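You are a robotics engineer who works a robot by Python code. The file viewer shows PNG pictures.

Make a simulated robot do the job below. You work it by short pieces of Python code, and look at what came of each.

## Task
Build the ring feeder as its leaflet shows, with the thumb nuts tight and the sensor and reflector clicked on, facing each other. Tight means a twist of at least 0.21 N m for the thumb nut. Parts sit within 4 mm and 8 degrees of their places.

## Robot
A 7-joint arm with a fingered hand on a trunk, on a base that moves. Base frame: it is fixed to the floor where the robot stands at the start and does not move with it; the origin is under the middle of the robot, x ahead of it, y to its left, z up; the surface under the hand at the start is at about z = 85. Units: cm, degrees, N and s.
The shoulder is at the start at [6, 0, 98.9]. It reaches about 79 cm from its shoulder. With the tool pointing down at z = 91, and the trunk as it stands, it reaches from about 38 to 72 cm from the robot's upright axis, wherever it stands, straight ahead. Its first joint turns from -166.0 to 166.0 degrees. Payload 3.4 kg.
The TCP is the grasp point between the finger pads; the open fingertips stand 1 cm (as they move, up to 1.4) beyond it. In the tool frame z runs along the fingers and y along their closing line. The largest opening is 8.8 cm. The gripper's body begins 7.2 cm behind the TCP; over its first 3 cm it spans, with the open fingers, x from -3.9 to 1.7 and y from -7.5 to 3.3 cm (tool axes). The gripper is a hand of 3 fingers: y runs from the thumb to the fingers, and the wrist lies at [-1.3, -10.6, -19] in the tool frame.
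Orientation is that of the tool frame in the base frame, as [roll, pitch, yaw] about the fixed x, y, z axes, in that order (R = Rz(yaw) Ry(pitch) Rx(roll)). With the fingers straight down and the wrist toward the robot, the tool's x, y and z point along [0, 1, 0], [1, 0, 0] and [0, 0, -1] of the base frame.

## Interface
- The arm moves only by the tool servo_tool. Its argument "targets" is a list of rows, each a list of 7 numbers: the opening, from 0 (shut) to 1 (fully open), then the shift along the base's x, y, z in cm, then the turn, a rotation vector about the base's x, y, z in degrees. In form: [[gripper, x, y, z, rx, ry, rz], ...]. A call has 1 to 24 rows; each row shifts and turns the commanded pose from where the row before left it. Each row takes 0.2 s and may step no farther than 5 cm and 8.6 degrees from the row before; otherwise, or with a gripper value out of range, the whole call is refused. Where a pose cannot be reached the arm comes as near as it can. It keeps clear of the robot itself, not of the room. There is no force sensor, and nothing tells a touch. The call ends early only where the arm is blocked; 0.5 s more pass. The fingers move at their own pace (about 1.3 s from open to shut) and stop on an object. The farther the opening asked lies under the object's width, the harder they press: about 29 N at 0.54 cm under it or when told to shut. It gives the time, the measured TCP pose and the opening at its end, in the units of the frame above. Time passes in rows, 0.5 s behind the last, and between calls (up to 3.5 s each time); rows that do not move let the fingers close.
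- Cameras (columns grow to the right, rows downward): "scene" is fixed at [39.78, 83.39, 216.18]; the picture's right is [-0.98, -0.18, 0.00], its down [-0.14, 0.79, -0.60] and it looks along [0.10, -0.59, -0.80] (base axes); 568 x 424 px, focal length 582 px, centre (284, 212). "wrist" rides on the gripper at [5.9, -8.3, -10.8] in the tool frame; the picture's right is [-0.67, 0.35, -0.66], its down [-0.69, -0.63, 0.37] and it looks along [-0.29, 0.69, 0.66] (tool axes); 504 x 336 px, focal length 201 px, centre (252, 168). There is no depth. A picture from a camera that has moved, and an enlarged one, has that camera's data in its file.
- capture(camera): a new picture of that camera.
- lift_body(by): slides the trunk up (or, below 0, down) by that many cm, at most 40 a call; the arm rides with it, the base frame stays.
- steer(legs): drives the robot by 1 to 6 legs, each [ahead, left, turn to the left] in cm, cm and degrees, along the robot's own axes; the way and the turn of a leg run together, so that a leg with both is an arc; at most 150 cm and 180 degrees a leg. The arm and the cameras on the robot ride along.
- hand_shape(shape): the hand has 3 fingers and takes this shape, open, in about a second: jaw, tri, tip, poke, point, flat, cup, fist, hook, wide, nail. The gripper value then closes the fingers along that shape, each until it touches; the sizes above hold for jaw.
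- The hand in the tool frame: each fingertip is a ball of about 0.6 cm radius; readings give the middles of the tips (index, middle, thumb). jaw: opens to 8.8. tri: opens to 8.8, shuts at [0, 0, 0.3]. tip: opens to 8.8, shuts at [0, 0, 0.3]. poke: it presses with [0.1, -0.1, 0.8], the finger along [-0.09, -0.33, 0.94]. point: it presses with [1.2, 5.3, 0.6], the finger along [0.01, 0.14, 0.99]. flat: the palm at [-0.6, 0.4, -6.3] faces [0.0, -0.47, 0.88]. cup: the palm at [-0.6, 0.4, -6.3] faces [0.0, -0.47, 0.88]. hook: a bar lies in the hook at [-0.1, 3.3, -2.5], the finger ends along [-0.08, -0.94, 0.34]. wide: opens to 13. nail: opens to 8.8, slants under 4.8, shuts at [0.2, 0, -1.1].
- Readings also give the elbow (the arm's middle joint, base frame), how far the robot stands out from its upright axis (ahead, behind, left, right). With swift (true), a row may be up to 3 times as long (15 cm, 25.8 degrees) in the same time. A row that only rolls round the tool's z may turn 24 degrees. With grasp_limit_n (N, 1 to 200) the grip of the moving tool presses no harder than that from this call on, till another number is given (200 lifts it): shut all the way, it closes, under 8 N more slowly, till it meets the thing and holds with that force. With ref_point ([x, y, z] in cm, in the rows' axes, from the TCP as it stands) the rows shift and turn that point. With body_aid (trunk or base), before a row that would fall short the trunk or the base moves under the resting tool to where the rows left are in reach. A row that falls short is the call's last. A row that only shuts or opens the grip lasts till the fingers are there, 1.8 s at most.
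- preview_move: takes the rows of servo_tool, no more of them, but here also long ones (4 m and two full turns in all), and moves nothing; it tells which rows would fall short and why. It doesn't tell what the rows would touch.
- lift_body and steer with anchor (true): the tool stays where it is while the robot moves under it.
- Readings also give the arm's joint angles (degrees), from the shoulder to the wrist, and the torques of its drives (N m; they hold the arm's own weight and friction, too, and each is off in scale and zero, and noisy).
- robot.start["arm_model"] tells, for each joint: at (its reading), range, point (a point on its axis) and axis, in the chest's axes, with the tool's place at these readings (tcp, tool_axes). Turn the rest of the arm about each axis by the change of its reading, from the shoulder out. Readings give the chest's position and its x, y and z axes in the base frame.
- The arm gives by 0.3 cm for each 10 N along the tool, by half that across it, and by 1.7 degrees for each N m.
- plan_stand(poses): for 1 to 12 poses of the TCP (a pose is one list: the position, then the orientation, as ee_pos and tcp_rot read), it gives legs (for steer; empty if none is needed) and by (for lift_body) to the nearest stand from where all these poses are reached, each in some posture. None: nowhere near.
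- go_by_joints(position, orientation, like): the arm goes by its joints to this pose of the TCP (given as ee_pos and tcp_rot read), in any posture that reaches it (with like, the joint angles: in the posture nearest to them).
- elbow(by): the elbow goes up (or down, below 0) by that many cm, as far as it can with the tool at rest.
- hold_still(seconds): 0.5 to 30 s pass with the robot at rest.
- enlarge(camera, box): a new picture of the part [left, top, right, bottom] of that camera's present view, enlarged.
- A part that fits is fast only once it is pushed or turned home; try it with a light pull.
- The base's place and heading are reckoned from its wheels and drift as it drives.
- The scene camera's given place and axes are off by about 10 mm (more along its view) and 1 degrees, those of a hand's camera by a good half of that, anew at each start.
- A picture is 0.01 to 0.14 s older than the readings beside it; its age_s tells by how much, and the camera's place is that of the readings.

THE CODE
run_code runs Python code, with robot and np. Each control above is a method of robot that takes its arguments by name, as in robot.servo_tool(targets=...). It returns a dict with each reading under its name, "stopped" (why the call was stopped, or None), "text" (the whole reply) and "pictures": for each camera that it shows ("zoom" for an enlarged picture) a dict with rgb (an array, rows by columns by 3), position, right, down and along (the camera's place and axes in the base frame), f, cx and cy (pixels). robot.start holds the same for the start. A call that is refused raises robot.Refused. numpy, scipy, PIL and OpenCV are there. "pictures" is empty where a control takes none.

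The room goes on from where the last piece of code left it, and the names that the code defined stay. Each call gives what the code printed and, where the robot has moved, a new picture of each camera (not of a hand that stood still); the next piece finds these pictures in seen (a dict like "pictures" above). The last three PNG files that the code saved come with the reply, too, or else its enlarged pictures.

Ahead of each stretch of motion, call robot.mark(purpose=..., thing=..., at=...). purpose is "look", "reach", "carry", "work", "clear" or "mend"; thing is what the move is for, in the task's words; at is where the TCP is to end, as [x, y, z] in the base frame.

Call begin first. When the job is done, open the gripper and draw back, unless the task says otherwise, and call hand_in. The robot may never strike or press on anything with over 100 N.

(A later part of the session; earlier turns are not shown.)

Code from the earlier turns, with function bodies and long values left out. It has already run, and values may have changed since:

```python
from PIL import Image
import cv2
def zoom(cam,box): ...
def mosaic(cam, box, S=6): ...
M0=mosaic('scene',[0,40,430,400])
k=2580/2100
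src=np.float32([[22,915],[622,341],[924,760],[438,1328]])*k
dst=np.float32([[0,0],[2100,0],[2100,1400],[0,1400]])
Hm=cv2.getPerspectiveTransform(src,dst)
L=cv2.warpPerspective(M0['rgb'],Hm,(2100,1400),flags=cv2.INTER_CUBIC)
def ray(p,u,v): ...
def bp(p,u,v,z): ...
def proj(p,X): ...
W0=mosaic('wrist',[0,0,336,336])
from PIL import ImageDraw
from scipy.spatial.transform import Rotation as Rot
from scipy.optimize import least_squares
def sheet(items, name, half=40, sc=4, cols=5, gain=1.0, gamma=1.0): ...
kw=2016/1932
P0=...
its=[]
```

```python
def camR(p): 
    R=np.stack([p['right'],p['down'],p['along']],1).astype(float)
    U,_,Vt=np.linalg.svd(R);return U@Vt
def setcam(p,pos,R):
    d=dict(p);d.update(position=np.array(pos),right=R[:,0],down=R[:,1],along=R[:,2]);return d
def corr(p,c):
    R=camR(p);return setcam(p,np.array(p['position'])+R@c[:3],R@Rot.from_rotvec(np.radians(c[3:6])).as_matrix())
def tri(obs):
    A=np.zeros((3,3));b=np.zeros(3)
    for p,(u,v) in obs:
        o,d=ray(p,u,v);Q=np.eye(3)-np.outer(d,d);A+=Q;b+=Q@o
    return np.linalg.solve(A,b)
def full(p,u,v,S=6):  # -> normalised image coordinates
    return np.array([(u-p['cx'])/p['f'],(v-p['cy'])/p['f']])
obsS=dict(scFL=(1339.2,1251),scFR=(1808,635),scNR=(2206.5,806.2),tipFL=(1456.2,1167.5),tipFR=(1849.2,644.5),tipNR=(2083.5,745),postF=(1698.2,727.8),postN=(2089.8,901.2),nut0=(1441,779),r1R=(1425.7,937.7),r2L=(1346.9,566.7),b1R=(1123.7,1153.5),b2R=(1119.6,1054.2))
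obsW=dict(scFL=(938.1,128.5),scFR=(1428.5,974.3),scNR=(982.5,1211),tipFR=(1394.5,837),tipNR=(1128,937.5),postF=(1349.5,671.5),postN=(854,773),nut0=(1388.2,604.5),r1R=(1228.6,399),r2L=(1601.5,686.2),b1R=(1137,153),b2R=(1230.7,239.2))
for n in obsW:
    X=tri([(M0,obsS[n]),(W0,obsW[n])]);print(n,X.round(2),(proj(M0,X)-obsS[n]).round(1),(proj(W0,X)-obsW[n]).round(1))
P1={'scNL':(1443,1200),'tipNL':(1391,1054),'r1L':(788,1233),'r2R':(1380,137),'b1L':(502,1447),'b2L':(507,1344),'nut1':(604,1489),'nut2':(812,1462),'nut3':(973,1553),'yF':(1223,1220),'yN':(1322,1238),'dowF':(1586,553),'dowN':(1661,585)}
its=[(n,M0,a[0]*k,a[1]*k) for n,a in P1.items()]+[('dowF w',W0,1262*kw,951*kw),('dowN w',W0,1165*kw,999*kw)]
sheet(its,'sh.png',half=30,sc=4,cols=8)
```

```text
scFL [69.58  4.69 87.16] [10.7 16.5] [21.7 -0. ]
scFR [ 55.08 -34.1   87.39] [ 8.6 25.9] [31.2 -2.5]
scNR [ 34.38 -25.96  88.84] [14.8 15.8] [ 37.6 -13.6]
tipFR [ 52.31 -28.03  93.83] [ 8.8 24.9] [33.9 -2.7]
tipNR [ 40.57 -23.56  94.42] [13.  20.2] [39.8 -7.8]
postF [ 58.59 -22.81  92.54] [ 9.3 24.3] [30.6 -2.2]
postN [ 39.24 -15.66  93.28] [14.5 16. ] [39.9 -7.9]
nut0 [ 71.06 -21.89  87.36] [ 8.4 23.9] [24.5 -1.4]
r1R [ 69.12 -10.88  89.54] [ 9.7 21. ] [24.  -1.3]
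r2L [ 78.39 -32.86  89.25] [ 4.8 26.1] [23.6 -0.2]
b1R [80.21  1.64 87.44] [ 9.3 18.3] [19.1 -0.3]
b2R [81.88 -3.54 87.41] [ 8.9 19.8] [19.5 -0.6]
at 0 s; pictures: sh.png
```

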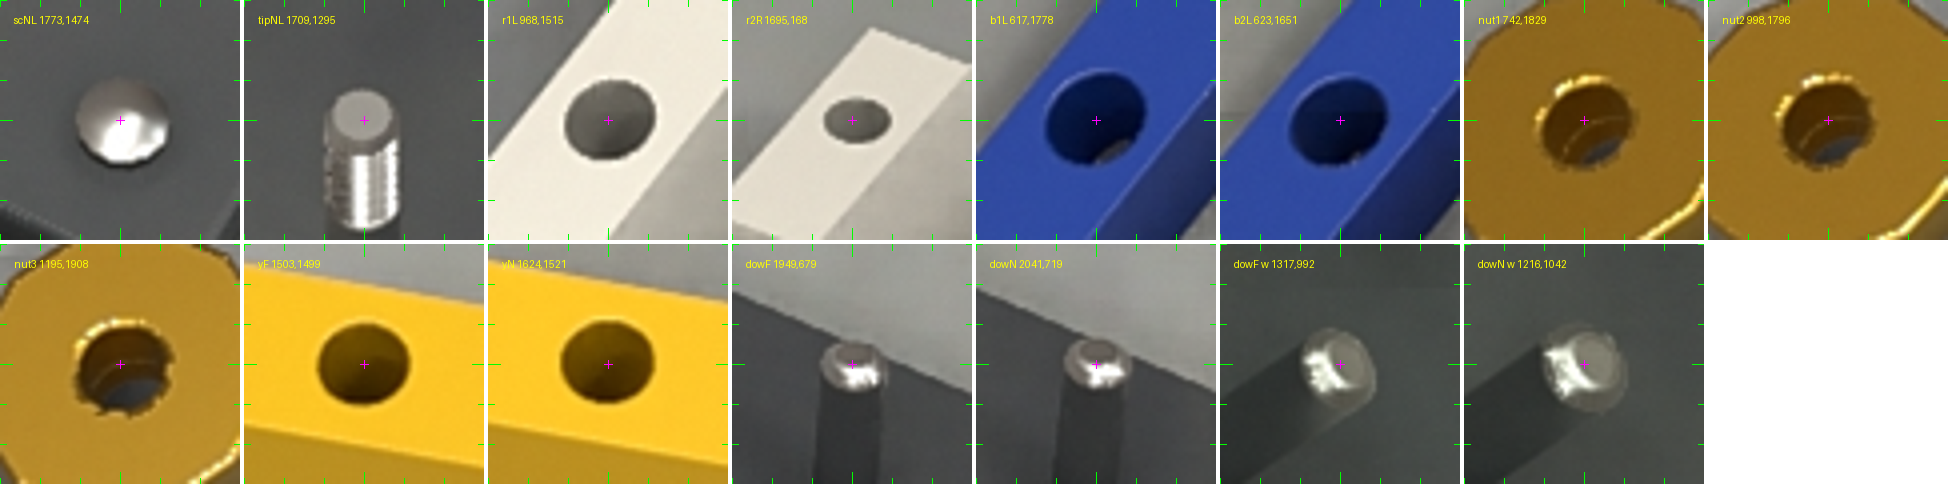

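```python
obsS.update(scNL=(1773.7,1474.2),tipNL=(1708.5,1293.7),r1L=(968.5,1515),r2R=(1696.4,168.1),b1L=(616.9,1777.6),b2L=(622.7,1651.2),nut1=(742.5,1829.2),nut2=(997.5,1796.2),nut3=(1195.7,1908.7),yF=(1502.9,1499),yN=(1623.9,1520.5),dowF=(1949.5,676.5),dowN=(2041.5,715.7))
obsW.update(dowF=(1318.5,991.2),dowN=(1219,1040.5))
def meta(p): return {k_:v for k_,v in p.items() if k_!='rgb'}
views=[dict(cam='scene',p=meta(M0),obs=obsS,ep=0),dict(cam='wrist',p=meta(W0),obs=obsW,ep=0)]
# model parameters (plate frame: a into the table, b to the left)
PAR=dict(px=52.5,py=-12.5,pz=86.0,pyaw=-20.3,sa=11.0,sb=21.3,ta=6.3,tbL=18.5,tbR=-16.5,th=6.3,pa=10.4,pb=-9.2,ph=5.5,da=2.5,db=-20.2,dh=3.0,
 r1x=75,r1y=5,r1t=-20,r2x=72,r2y=-48,r2t=-20,rz=88.2,b1x=86,b1y=17,b1t=-20,b2x=88,b2y=12,b2t=-20,bz=86.4,
 n0x=71,n0y=-22,n1x=88,n1y=35,n2x=78,n2y=33,n3x=68,n3y=37,nz=86.2,yx=56,yy=18,yt=0,yz=90)
def Rz(d): return Rot.from_euler('z',d,degrees=True).as_matrix()
def LM(q):
    R=Rz(q['pyaw']);o=np.array([q['px'],q['py'],q['pz']]);L={}
    for fn,s in (('F',1),('N',-1)):
        L['sc'+fn+'L']=o+R@[s*q['sa'],q['sb'],0];L['sc'+fn+'R']=o+R@[s*q['sa'],-q['sb'],0]
        L['tip'+fn+'L']=o+R@[s*q['ta'],q['tbL'],q['th']];L['tip'+fn+'R']=o+R@[s*q['ta'],q['tbR'],q['th']]
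        L['post'+fn]=o+R@[s*q['pa'],q['pb'],q['ph']];L['dow'+fn]=o+R@[s*q['da'],q['db'],q['dh']]
        L['y'+fn]=np.array([q['yx'],q['yy'],q['yz']])+Rz(q['yt'])@[s*q['da'],0,0]
    h=(q['tbL']-q['tbR'])/2
    for n,z in (('r1','rz'),('r2','rz'),('b1','bz'),('b2','bz')):
        for e,s in (('L',1),('R',-1)):
            L[n+e]=np.array([q[n+'x'],q[n+'y'],q[z]])+Rz(q[n+'t'])@[0,s*h,0]
    for i in range(4): L[f'nut{i}']=np.array([q[f'n{i}x'],q[f'n{i}y'],q['nz']])
    return L
CS=np.zeros(6);CW=np.zeros(6);EP={0:np.zeros(3)};EPC={0:np.zeros(2)}
def epT(e,c):  # robot-frame -> world: R,t (rotation about the point c)
    R=Rz(e[2]);c3=np.array([c[0],c[1],0]);return R,c3-R@c3+np.array([e[0],e[1],0])
def wcam(p,cw,e,c,dv=None):
    d=corr(p,cw)
    if dv is not None: d=corr(d,dv)
    R,t=epT(e,c);return setcam(d,R@d['position']+t,R@camR(d))
def BA(verbose=True,extra=None):
    global CS,CW,PAR,LMS
    keys=list(PAR);wv=[v for v in views if v['cam']=='wrist'];eps=[e for e in EP if e!=0]
    x0=np.concatenate([[PAR[k_] for k_ in keys],CS,CW]+[EP[e] for e in eps]+[v.get('dv',np.zeros(6)) for v in wv])
    def un(x):
        n=len(keys);q=dict(zip(keys,x[:n]));cs=x[n:n+6];cw=x[n+6:n+12];n+=12
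        E={0:np.zeros(3)}
        for e in eps: E[e]=x[n:n+3];n+=3
        return q,cs,cw,E,x[n:].reshape(-1,6)
    def res(x,rep=False):
        q,cs,cw,E,dv=un(x);L=LM(q);r=[cs/[.8,.8,1.5,.8,.8,.8],cw/[.4,.4,.6,.5,.5,.5],(dv/[.04,.04,.04,.1,.1,.1]).ravel()]
        for e in eps: r.append(E[e]/[2,2,2])
        r.append([(q['pz']-86.0)/1.0])
        if extra: r.append(extra(q))
        i=0
        for v in views:
            if v['cam']=='scene': c=corr(v['p'],cs);sg=0.5
            else: c=wcam(v['p'],cw,E[v['ep']],EPC[v['ep']],dv[i]);i+=1;sg=0.9
            ns=list(v['obs']);e=proj(c,np.array([L[n] for n in ns]))-np.array([v['obs'][n] for n in ns])
            r.append(e.ravel()/sg)
            if rep: print(v['cam'],'rms %.2f'%np.sqrt((e**2).mean()),{n:tuple(float(t) for t in x_.round(1)) for n,x_ in zip(ns,e) if np.abs(x_).max()>3*sg})
        return np.concatenate(r)
    s=least_squares(res,x0,loss='soft_l1',f_scale=2.0)
    q,CS,CW,E,dv=un(s.x);PAR=dict(q);EP.update(E);LMS=LM(PAR)
    for v,d in zip(wv,dv): v['dv']=d
    sd=np.sqrt(np.diag(np.linalg.pinv(s.jac.T@s.jac)));qs,css,cws,Es,_=un(sd)
    if verbose:
        res(s.x,True)
        print(' '.join(f'{k_}={PAR[k_]:.2f}({qs[k_]:.2f})' for k_ in keys))
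        print('CS',CS.round(2),css.round(2));print('CW',CW.round(2),cws.round(2));print({e:(EP[e].round(2),Es[e].round(2)) for e in eps})
BA()
```

```text
scene rms 0.16 {}
wrist rms 0.36 {}
px=52.39(0.52) py=-10.16(0.42) pz=85.90(0.54) pyaw=-20.58(0.34) sa=10.98(0.10) sb=20.98(0.20) ta=6.19(0.06) tbL=18.17(0.17) tbR=-16.18(0.15) th=6.59(0.07) pa=10.26(0.10) pb=-9.00(0.09) ph=5.37(0.06) da=2.49(0.03) db=-19.77(0.19) dh=2.88(0.04) r1x=75.49(0.64) r1y=5.96(0.53) r1t=-20.55(0.34) r2x=72.30(0.72) r2y=-48.24(0.57) r2t=-20.57(0.35) rz=88.33(0.53) b1x=86.58(0.72) b1y=18.58(0.63) b1t=-20.33(0.35) b2x=88.23(0.73) b2y=13.33(0.61) b2t=-20.44(0.35) bz=86.31(0.54) n0x=71.31(0.65) n0y=-21.25(0.48) n1x=86.97(0.73) n1y=35.88(0.73) n2x=77.46(0.66) n2y=32.85(0.68) n3x=68.54(0.60) n3y=36.04(0.67) nz=86.17(0.54) yx=57.17(0.55) yy=19.06(0.77) yt=-1.55(0.50) yz=90.92(1.18)
CS [ 0.01  0.1   0.12 -0.79 -0.    0.42] [0.64 0.44 1.33 0.06 0.21 0.28]
CW [ 0.04 -0.01 -0.04 -0.01  0.19 -0.29] [0.36 0.38 0.52 0.25 0.18 0.25]
{}
at 0 s; pictures: none, as the robot has not moved
```

```python
def SC(p): return corr(p,CS)
def crop(p,box,name,sc=2,marks=(),step=50,gamma=1.0):
    l,t,r,b=[int(x) for x in box]
    c=Image.fromarray(p['rgb']).crop((l,t,r,b)).resize((int((r-l)*sc),int((b-t)*sc)),Image.BICUBIC)
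    if gamma!=1.0: c=Image.fromarray((255*(np.asarray(c)/255.)**gamma).astype(np.uint8))
    d=ImageDraw.Draw(c)
    for x in range(-(-l//step)*step,r,step): d.line([(x-l)*sc,0,(x-l)*sc,8],fill=(0,255,0));d.text(((x-l)*sc+2,8),str(x),fill=(0,255,0))
    for y in range(-(-t//step)*step,b,step): d.line([0,(y-t)*sc,8,(y-t)*sc],fill=(0,255,0));d.text((10,(y-t)*sc-4),str(y),fill=(0,255,0))
    for m in marks:
        m=np.atleast_2d(m);q=(m-[l,t])*sc
        if len(m)==1: x,y=q[0];d.line([x-5,y,x+5,y],fill=(255,0,255));d.line([x,y-5,x,y+5],fill=(255,0,255))
        else: d.line([tuple(a) for a in q],fill=(255,0,255))
    if name: c.save(name)
    return c
crop(M0,[900,1280,1220,1620],'a.png',sc=3)
crop(M0,[1610,230,2420,730],'b.png',sc=2.2)
crop(W0,[1080,1050,1800,1860],'c.png',sc=1.5)
```

```text
at 0 s; pictures: a.png, b.png, c.png
```

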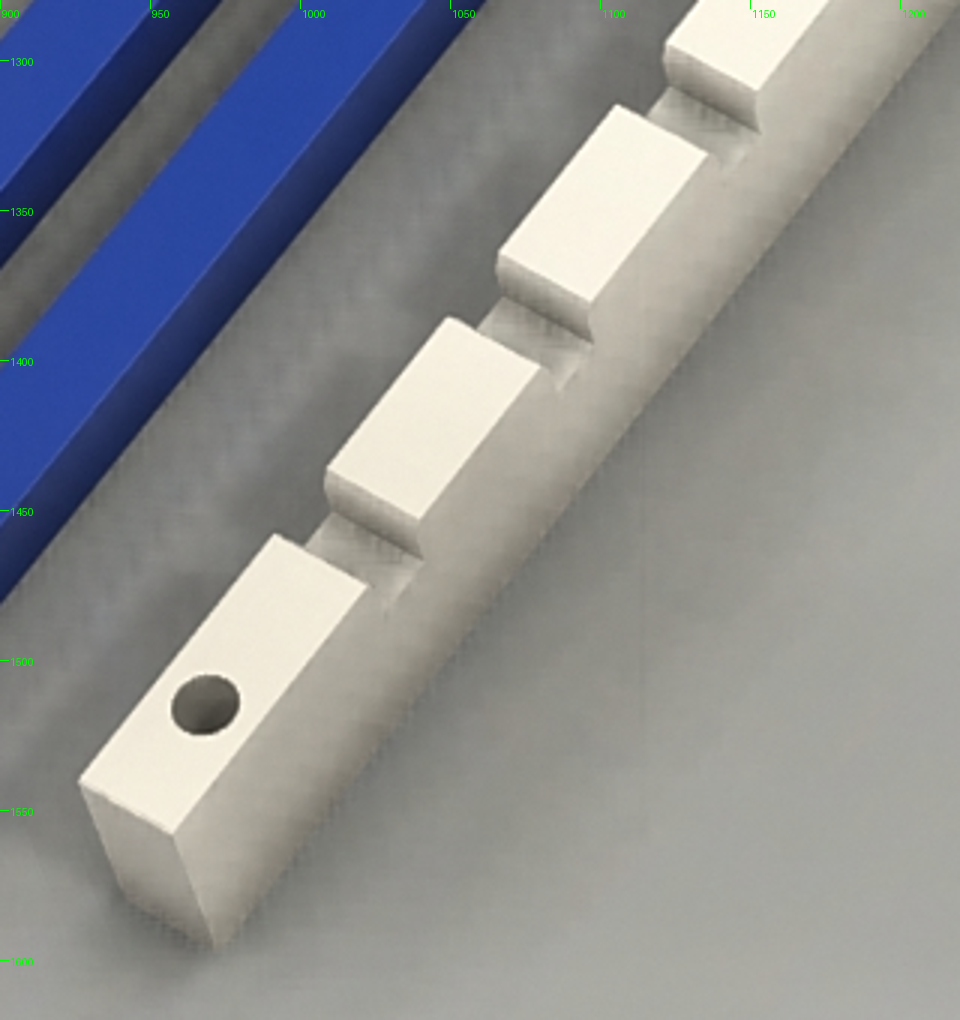

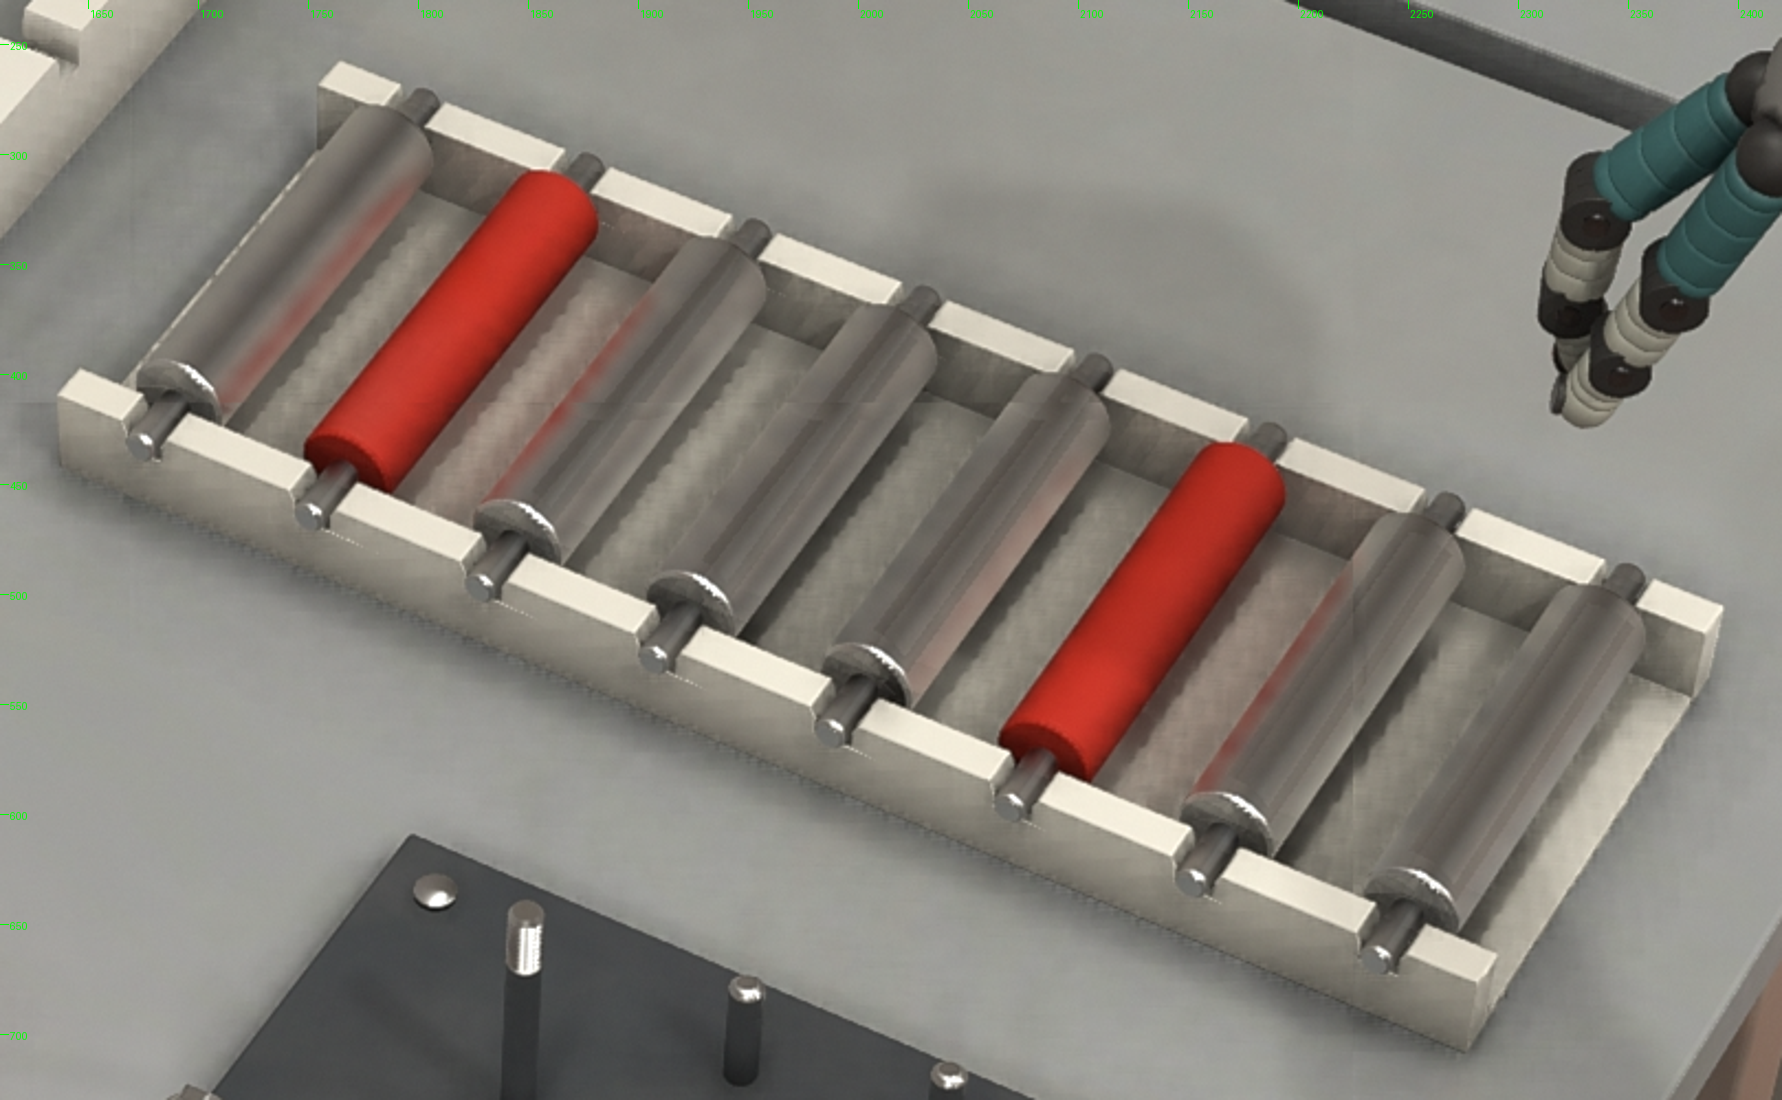

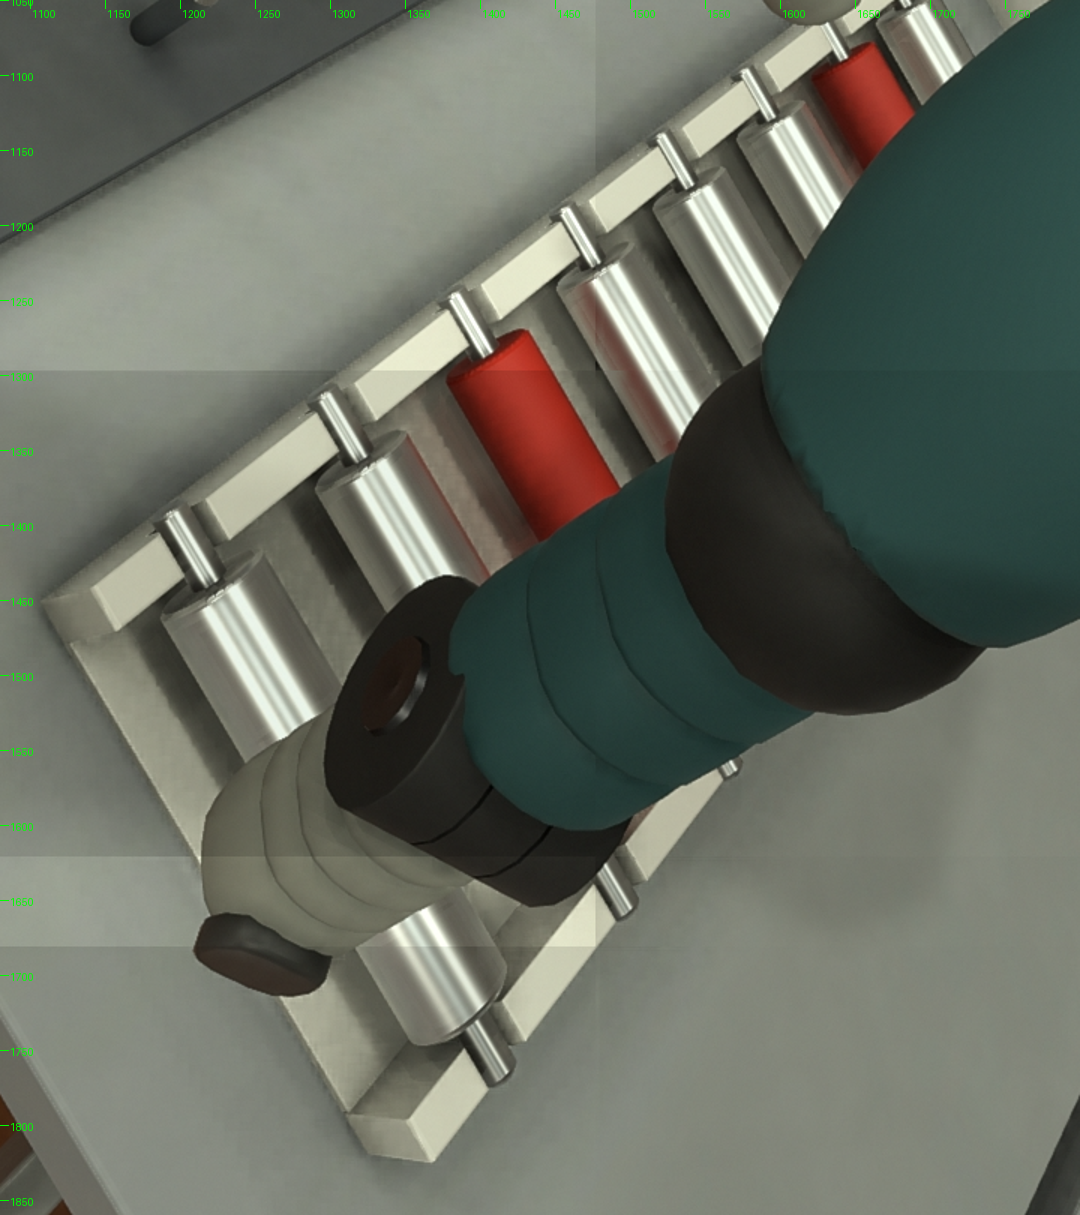

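```python
S0=SC(M0);Wc0=wcam(W0,CW,EP[0],EPC[0],views[1]['dv'])
def loc(X,o,t): return Rz(-t)@(np.array(X)-np.array(o))
def zfrom(p,uv,xy):
    s=least_squares(lambda z:proj(p,[xy[0],xy[1],z[0]])-uv,[87.]);return s.x[0],s.fun.round(1)
A=lambda x,y:(900+x/3,1280+y/3)
o1=[PAR['r1x'],PAR['r1y'],PAR['rz']]
for pt in [(78,781),(174,834),(275,534),(368,585),(327,468),(419,518),(449,317),(541,366),(499,254),(591,302),(617,104),(708,153),(666,44),(757,91),(171,710),(240,700)]:
    print(pt,loc(bp(S0,*A(*pt),PAR['rz']),o1,PAR['r1t']).round(2))
X=bp(S0,*A(174,834),PAR['rz']);print('table z',zfrom(S0,A(217,948),X))
for pt in [(424,558),(386,608),(593,343),(559,388)]:
    o,d=ray(S0,*A(*pt));ol=loc(o,o1,PAR['r1t']);dl=Rz(-PAR['r1t'])@d;print('notch',(ol+dl*(-0.8-ol[0])/dl[0]).round(2))
B=lambda x,y:(1610+x/2.2,230+y/2.2);C=lambda x,y:(1080+x/1.5,1050+y/1.5)
for n,a,b in [('rk1',(1478,981),(90,589)),('rk2',(1497,955),(117,630)),('rk3',(1708,633),(408,1119)),('rk4',(1723,606),(432,1162)),('rkb',(1468,1050),(42,600))]:
    X=tri([(S0,B(*a)),(Wc0,C(*b))]);print(n,X.round(2),(proj(S0,X)-B(*a)).round(1))
X=tri([(S0,B(1377,959)),(Wc0,C(171,516))]);print('axle',X.round(2))
X2=tri([(S0,B(1630,578)),(Wc0,C(502,1075))]);print('axle2',X2.round(2),np.linalg.norm(X2-X))
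AX=np.array([bp(S0,*B(*p_),X[2]) for p_ in [(1377,959),(1192,883),(1010,806),(830,731),(653,659),(480,587),(309,516),(140,445)]]);print(AX.round(2),np.linalg.norm(np.diff(AX,axis=0),axis=1).round(2))
dd=AX[-1]-AX[0];print(np.degrees(np.arctan2(dd[1],dd[0])))
print('dia',np.linalg.norm(bp(S0,*B(999,738),X[2])-bp(S0,*B(1090,777),X[2])))
crop(M0,[560,1600,840,1900],'a.png',sc=3)
crop(M0,[1200,1440,1720,1820],'b.png',sc=2.5)
c1=crop(M0,[1400,630,1570,830],None,sc=4);c2=crop(W0,[1330,560,1520,780],None,sc=4)
im=Image.new('RGB',(680+760,880));im.paste(c1,(0,0));im.paste(c2,(680,0));im.save('c.png')
```

```text
(78, 781) [ 0.79 18.98  0.  ]
(174, 834) [-0.83 18.97 -0.  ]
(275, 534) [ 0.79 14.58  0.  ]
(368, 585) [-0.8  14.58  0.  ]
(327, 468) [ 0.79 13.39  0.  ]
(419, 518) [-0.78 13.38  0.  ]
(449, 317) [ 0.77 10.59  0.  ]
(541, 366) [-0.81 10.58  0.  ]
(499, 254) [0.77 9.42 0.  ]
(591, 302) [-0.81  9.4   0.  ]
(617, 104) [0.79 6.59 0.  ]
(708, 153) [-0.8  6.6  0. ]
(666, 44) [0.77 5.43 0.  ]
(757, 91) [-0.8   5.41  0.  ]
(171, 710) [ 0.36 17.48  0.  ]
(240, 700) [-0.36 16.89  0.  ]
table z (np.float64(84.92966595109046), array([ 0.3, -0.1]))
notch [-0.8  13.52 -0.9 ]
notch [-0.8  14.41 -0.93]
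notch [-0.8   9.56 -0.9 ]
notch [-0.8  10.38 -0.94]
rk1 [ 31.83 -33.72  87.12] [0.5 0.6]
rk2 [ 31.49 -34.63  87.09] [-0.1 -0.1]
rk3 [ 27.45 -45.2   87.26] [-0.1 -0.3]
rk4 [ 27.13 -46.22  87.13] [0.1 0.2]
rkb [ 31.81 -33.66  84.94] [-0.4 -0.4]
axle [ 34.11 -34.47  86.65]
axle2 [ 29.28 -47.41  86.56] 13.807590858133926
[[ 34.1  -34.46  86.65]
 [ 38.4  -36.05  86.65]
 [ 42.71 -37.71  86.65]
 [ 47.03 -39.34  86.65]
 [ 51.35 -40.92  86.65]
 [ 55.63 -42.53  86.65]
 [ 59.93 -44.15  86.65]
 [ 64.25 -45.8   86.65]] [4.59 4.62 4.62 4.59 4.58 4.59 4.62]
-20.605505142751475
dia 2.3452143452820287
at 0 s; pictures: a.png, b.png, c.png
```

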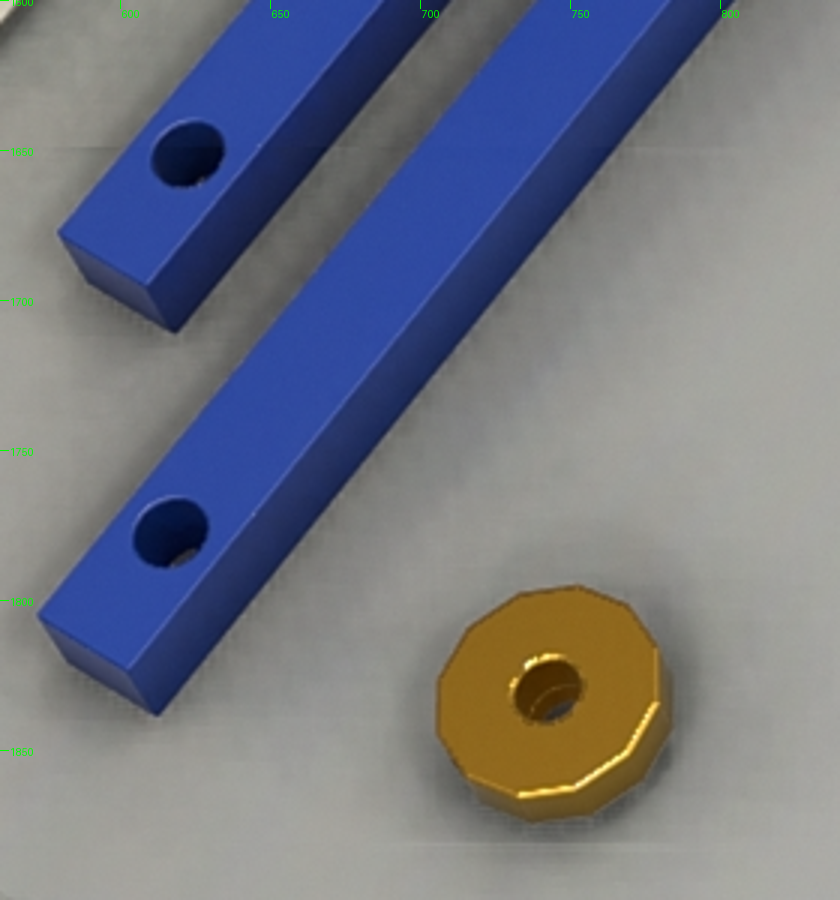

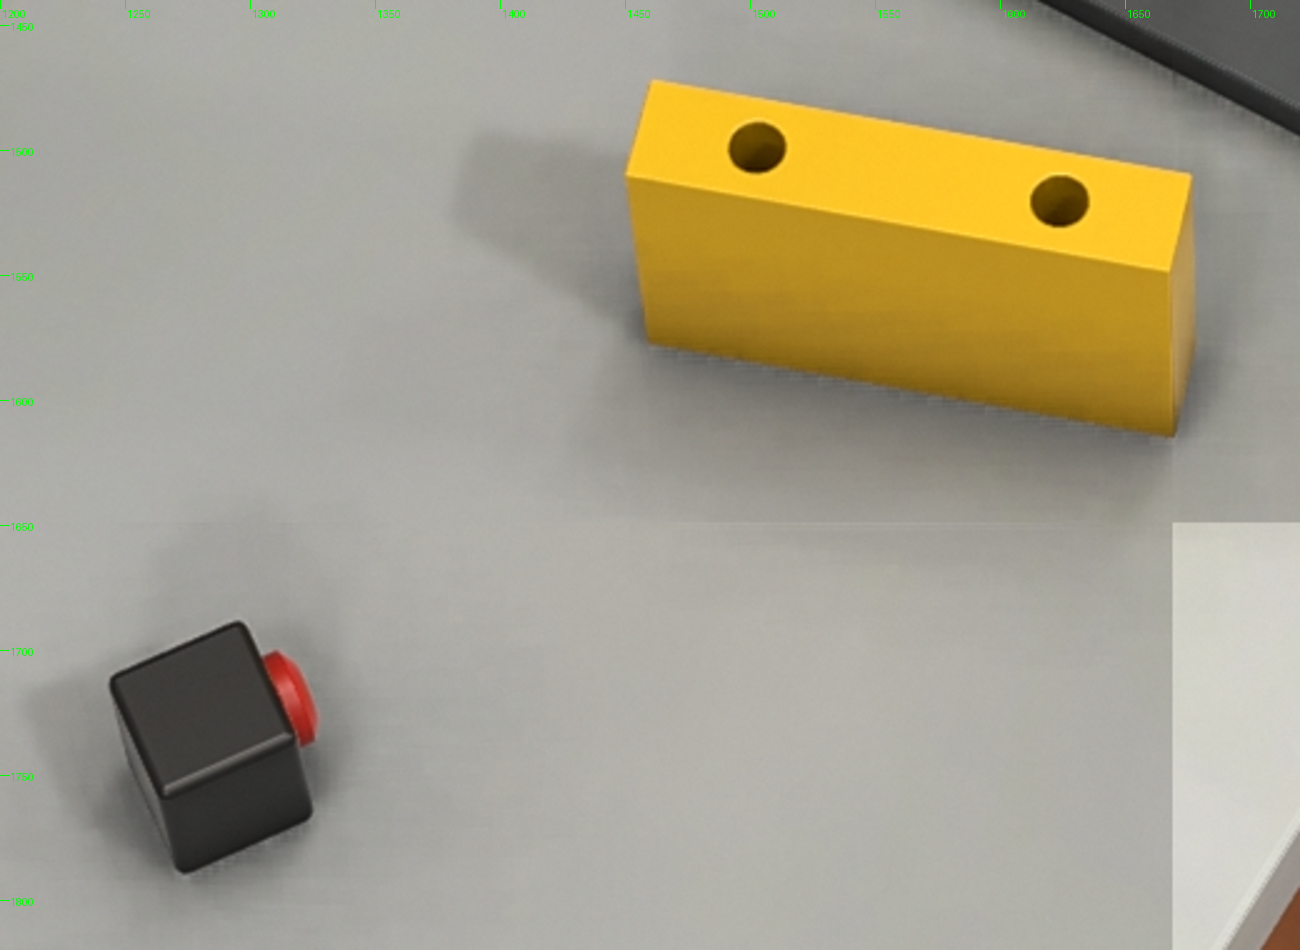

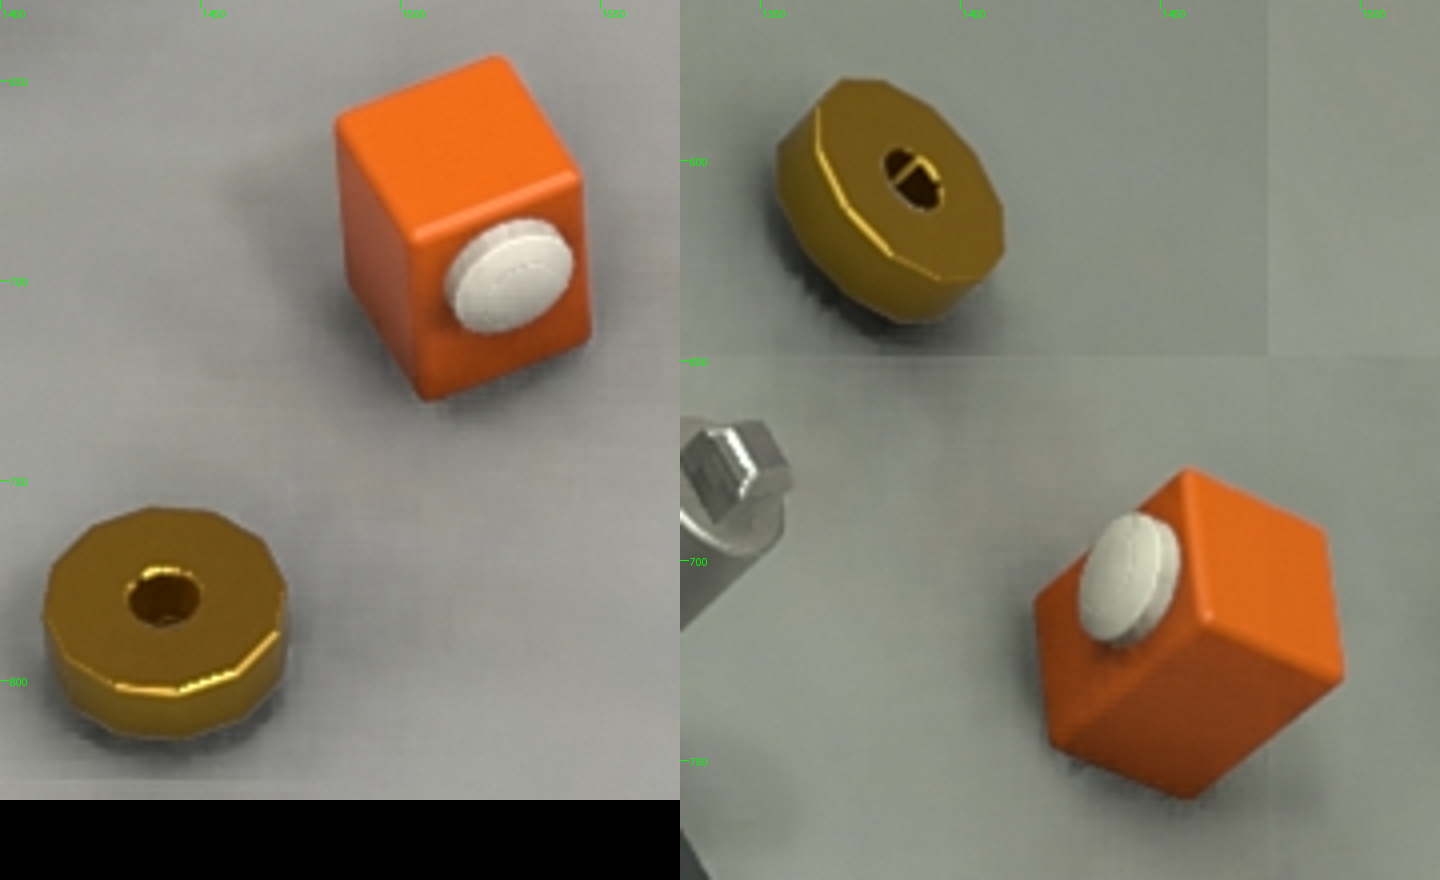

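```python
ZT=84.93
def height(p,top,bot):
    X=bp(p,*bot,ZT);return zfrom(p,top,X)
B=lambda x,y:(1200+x/2.5,1440+y/2.5)
print('yellow',height(S0,B(1170,271),B(1173,436)),height(S0,B(626,176),B(649,344)))
print('sensor',height(S0,B(163,797),B(181,875)),height(S0,B(295,737),B(314,817)))
def rect(p,pts,z):
    X=np.array([bp(p,*q,z) for q in pts]);d=np.roll(X,-1,0)-X
    return X.mean(0).round(2),np.linalg.norm(d,axis=1).round(2),np.degrees(np.arctan2(d[:,1],d[:,0])).round(1)
print(rect(S0,[B(653,79),B(626,176),B(1170,271),B(1192,174)],ZT+6.0))
print('sensor',rect(S0,[B(108,679),B(163,797),B(297,737),B(243,618)],ZT+3.0))
C=lambda x,y:(1400+x/4,630+y/4)
print('refl',height(S0,C(414,240),C(425,404)),rect(S0,[C(333,119),C(414,240),C(584,174),C(501,52)],ZT+3.0))
A=lambda x,y:(560+x/3,1600+y/3)
print('bar',height(S0,A(128,670),A(158,716)))
X=np.array([bp(S0,*A(*q),PAR['nz']) for q in [(437,680),(468,630),(520,595),(580,585),(628,605),(659,648),(657,705),(627,752),(576,786),(517,796),(467,775),(437,733)]]);print(X.mean(0),np.linalg.norm(X-X.mean(0),axis=1).round(2),np.degrees(np.arctan2(*(X-X.mean(0))[:,[1,0]].T)).round(0)%30)
TH=PAR['pyaw']
def ab(X): return (Rz(-TH)@np.array([X[0],X[1],0]))[:2].round(1)
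for n,X in LMS.items(): print(n,ab(X),end='; ')
print();print('rack',ab(AX[0]),ab(AX[-1]))
print('leaflet',ab(bp(S0,438*k,1328*k,ZT)),ab(bp(S0,924*k,762*k,ZT)),'wall',ab(bp(S0,40*k,1280*k,ZT)),'edge',ab(bp(S0,1205*k,1755*k,ZT)),ab(bp(S0,2085*k,360*k,ZT)))
X=tri([(S0,(924*k,760*k)),(Wc0,(1281*kw,356*kw))]);print(X,ab(X))
X=tri([(S0,(622*k,341*k)),(Wc0,(1752*kw,22*kw))]);print('leaf top',X,ab(X))
M1=mosaic('scene',[330,0,568,424],S=3)
Image.fromarray(M1['rgb']).save('a.png')
```

```text
yellow (np.float64(90.79838054318837), array([-0.6,  0. ])) (np.float64(90.83899100040942), array([ 0.2, -0. ]))
sensor (np.float64(87.91780762540962), array([-0.8,  0.2])) (np.float64(87.99385773214395), array([ 0.4, -0.1]))
(array([57.15, 19.06, 90.93]), array([1.8 , 8.91, 1.77, 8.9 ]), array([ 88.1, 178.7, -91.4,  -1.5]))
sensor (array([66.76, 28.67, 87.93]), array([2.25, 2.28, 2.27, 2.32]), array([ 126.7, -143.9,  -54.3,   36.6]))
refl (np.float64(87.97312452096217), array([-0.4,  0. ])) (array([ 68.86, -27.41,  87.93]), array([2.23, 2.3 , 2.26, 2.3 ]), array([ 128.1, -142.8,  -52. ,   38.1]))
bar (np.float64(86.45209989325278), array([ 0., -0.]))
[86.95267288 35.91418928 86.16586287] [1.49 1.46 1.46 1.49 1.47 1.49 1.48 1.45 1.44 1.46 1.45 1.48] [4. 4. 3. 2. 4. 3. 2. 4. 4. 3. 3. 3.]
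scFL [63.6 29.9]; scFR [ 63.6 -12.1]; tipFL [58.8 27.1]; tipFR [58.8 -7.3]; postF [62.9 -0.1]; dowF [ 55.1 -10.9]; yF [49.2 38.7]; scNL [41.6 29.9]; scNR [ 41.6 -12.1]; tipNL [46.4 27.1]; tipNR [46.4 -7.3]; postN [42.4 -0.1]; dowN [ 50.1 -10.9]; yN [44.5 37.1]; r1L [68.6 49.3]; r1R [68.6 14.9]; r2L [84.6 -2.6]; r2R [ 84.6 -36.9]; b1L [74.5 65. ]; b1R [74.6 30.6]; b2L [77.9 60.7]; b2R [78.  26.3]; nut0 [74.2  5.2]; nut1 [68.8 64.2]; nut2 [61. 58.]; nut3 [51.5 57.8]; 
rack [ 44.  -20.3] [ 76.2 -20.3]
leaflet [82.2 61.4] [82.1 19.7] wall [101.7  69.6] edge [37.1 60.1] [ 36.4 -44.5]
[ 83.75979307 -10.41938102  85.17487051] [82.1 19.7]
leaf top [ 97.78837576 -15.78702753 111.11849334] [97.1 19.6]
at 0 s; pictures: a.png
```

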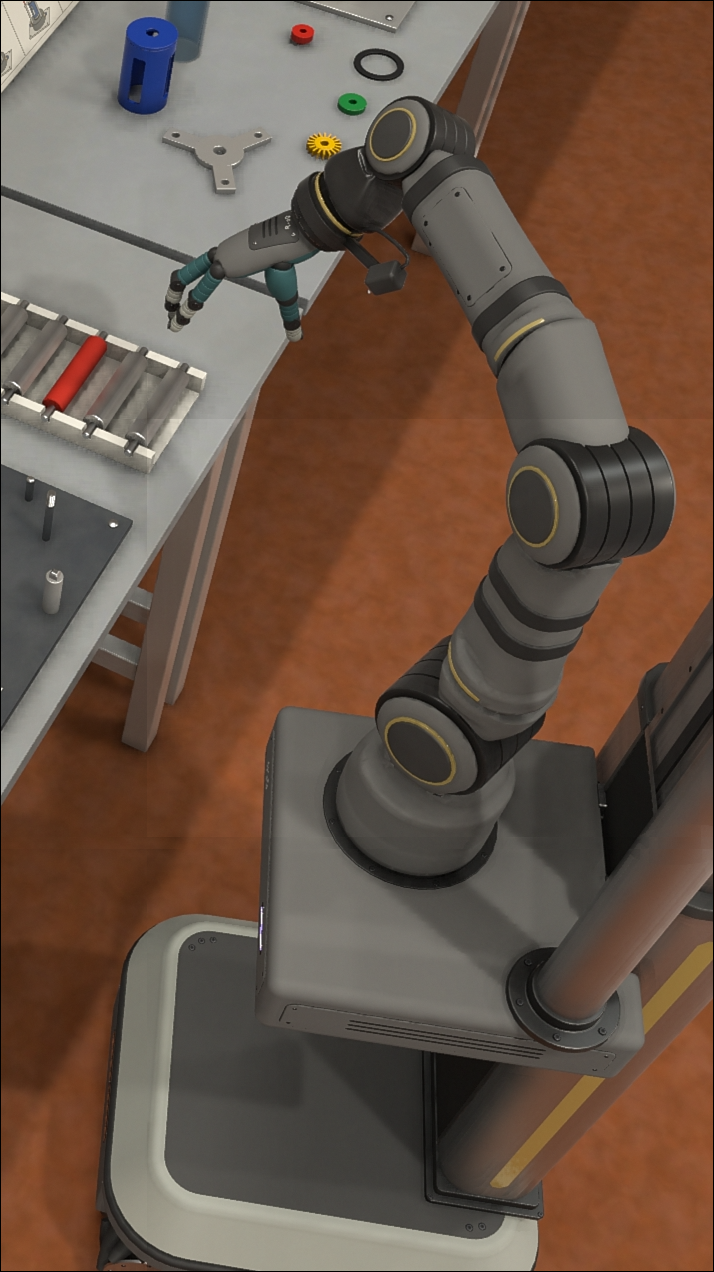

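```python
def Rof(r): return Rot.from_euler('xyz',r['tcp_rot'],degrees=True).as_matrix()
def tipsW(r): return np.array(r['ee_pos'])+np.array(r['fingertips'])@Rof(r).T
def sphere_outline(p,X,rad,n=40):
    d=X-p['position'];D=np.linalg.norm(d);d/=D;u=np.cross(d,[0,0,1.]);u/=np.linalg.norm(u);v=np.cross(d,u)
    t=np.linspace(0,2*np.pi,n);rr=rad*np.sqrt(1-(rad/D)**2)
    return proj(p,X-d*rad**2/D+rr*(np.outer(np.cos(t),u)+np.outer(np.sin(t),v)))
T=tipsW(robot.start)
c1=crop(W0,[1480,860,1760,1100],None,sc=3,marks=[sphere_outline(Wc0,t,0.6) for t in T])
c2=crop(W0,[1150,1480,1450,1760],None,sc=2.5,marks=[sphere_outline(Wc0,t,0.6) for t in T])
M2=mosaic('scene',[370,70,450,130]);S2=SC(M2)
c3=crop(M2,[0,0,480,360],None,sc=3,marks=[sphere_outline(S2,t,0.6) for t in T])
im=Image.new('RGB',(840+750,720));im.paste(c1,(0,0));im.paste(c2,(840,0));im.save('a.png');c3.save('b.png')
S1=SC(M1)
for q in [(280,708),(268,1005),(592,748),(640,1040)]: print('shelf',bp(S1,*q,83.6).round(1))
for z in (25,30,35): print('base',[bp(S1,*q,z).round(1) for q in [(122,980),(105,1170),(190,915)]])
print('leg',bp(S1,125,742,0).round(1),ab(bp(S1,125,742,0)),ab(bp(S1,147,752,0)))
AM=robot.start['arm_model'];Q0=np.array(AM['at']);PT=np.array(AM['point']);AXS=np.array(AM['axis']);AXS/=np.linalg.norm(AXS,axis=1)[:,None];RG=np.array(AM['range'])
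def FK(q,allp=False):
    R=np.eye(3);t=np.zeros(3);ps=[];as_=[]
    for i in range(7):
        ps.append(R@PT[i]+t);as_.append(R@AXS[i])
        Ri=Rot.from_rotvec(AXS[i]*np.radians(q[i]-Q0[i])).as_matrix()
        t=R@(PT[i]-Ri@PT[i])+t;R=R@Ri
    p=R@np.array(AM['tcp'])+t;Rt=R@np.array(AM['tool_axes']).T
    return (p,Rt,np.array(ps),np.array(as_)) if allp else (p,Rt)
print(FK(Q0),FK(np.zeros(7),True))
```

```text
shelf [17.9 -8.8 83.6]
shelf [17.9 20.4 83.6]
shelf [-9.6 -9.1 83.6]
shelf [-11.5  18.4  83.6]
base [array([25.3, -7.7, 25. ]), array([25.2, 15.2, 25. ]), array([ 17.9, -17.6,  25. ])]
base [array([25.6, -5.4, 30. ]), array([25.6, 17. , 30. ]), array([ 18.5, -14.9,  30. ])]
base [array([26., -3., 35.]), array([26. , 18.8, 35. ]), array([ 19. , -12.3,  35. ])]
leg [ 26.1 -57.2   0. ] [ 44.5 -44.4] [ 41.  -44.4]
(array([ 27.3 , -27.76,  12.72]), array([[ 2.e-04,  1.e+00, -7.e-04],
       [ 1.e+00, -2.e-04,  2.e-04],
       [ 2.e-04, -7.e-04, -1.e+00]])) (array([ 9.11375902,  1.24373714, 78.66888241]), array([[-1.14683110e-04, -7.98177264e-01,  6.02423116e-01],
       [ 9.99999996e-01, -2.55544775e-04, -1.48167391e-04],
       [ 2.72013705e-04,  6.02423041e-01,  7.98177234e-01]]), array([[ 6.06000000e+00, -1.00000000e-02, -1.53200000e+01],
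       [ 6.08262492e+00, -1.38484430e-02,  2.99991304e-02],
       [ 6.08289657e+00, -1.26930620e-02,  7.84363456e+00],
       [ 9.52043707e+00, -1.87385866e-02,  2.60666195e+01],
       [ 6.10574934e+00, -2.24572893e-02,  3.60177397e+01],
       [ 6.12313198e+00, -2.23188360e-02,  5.71413994e+01],
       [ 6.12765717e+00, -2.12451001e-02,  6.41394118e+01]]), array([[-7.99999728e-04,  1.99999932e-04, -9.99999660e-01],
       [ 3.03935588e-06,  9.99999974e-01,  2.29796863e-04],
       [ 7.65025469e-04, -1.62480523e-04,  9.99999694e-01],
       [-3.10689194e-05,  9.99999986e-01,  1.66064503e-04],
       [ 7.70872283e-04, -1.66580495e-04,  9.99999689e-01],
       [-8.16711310e-05,  9.99999971e-01,  2.24858574e-04],
       [ 8.32133150e-04, -3.11498123e-04,  9.99999605e-01]]))
at 0 s; pictures: a.png, b.png
```

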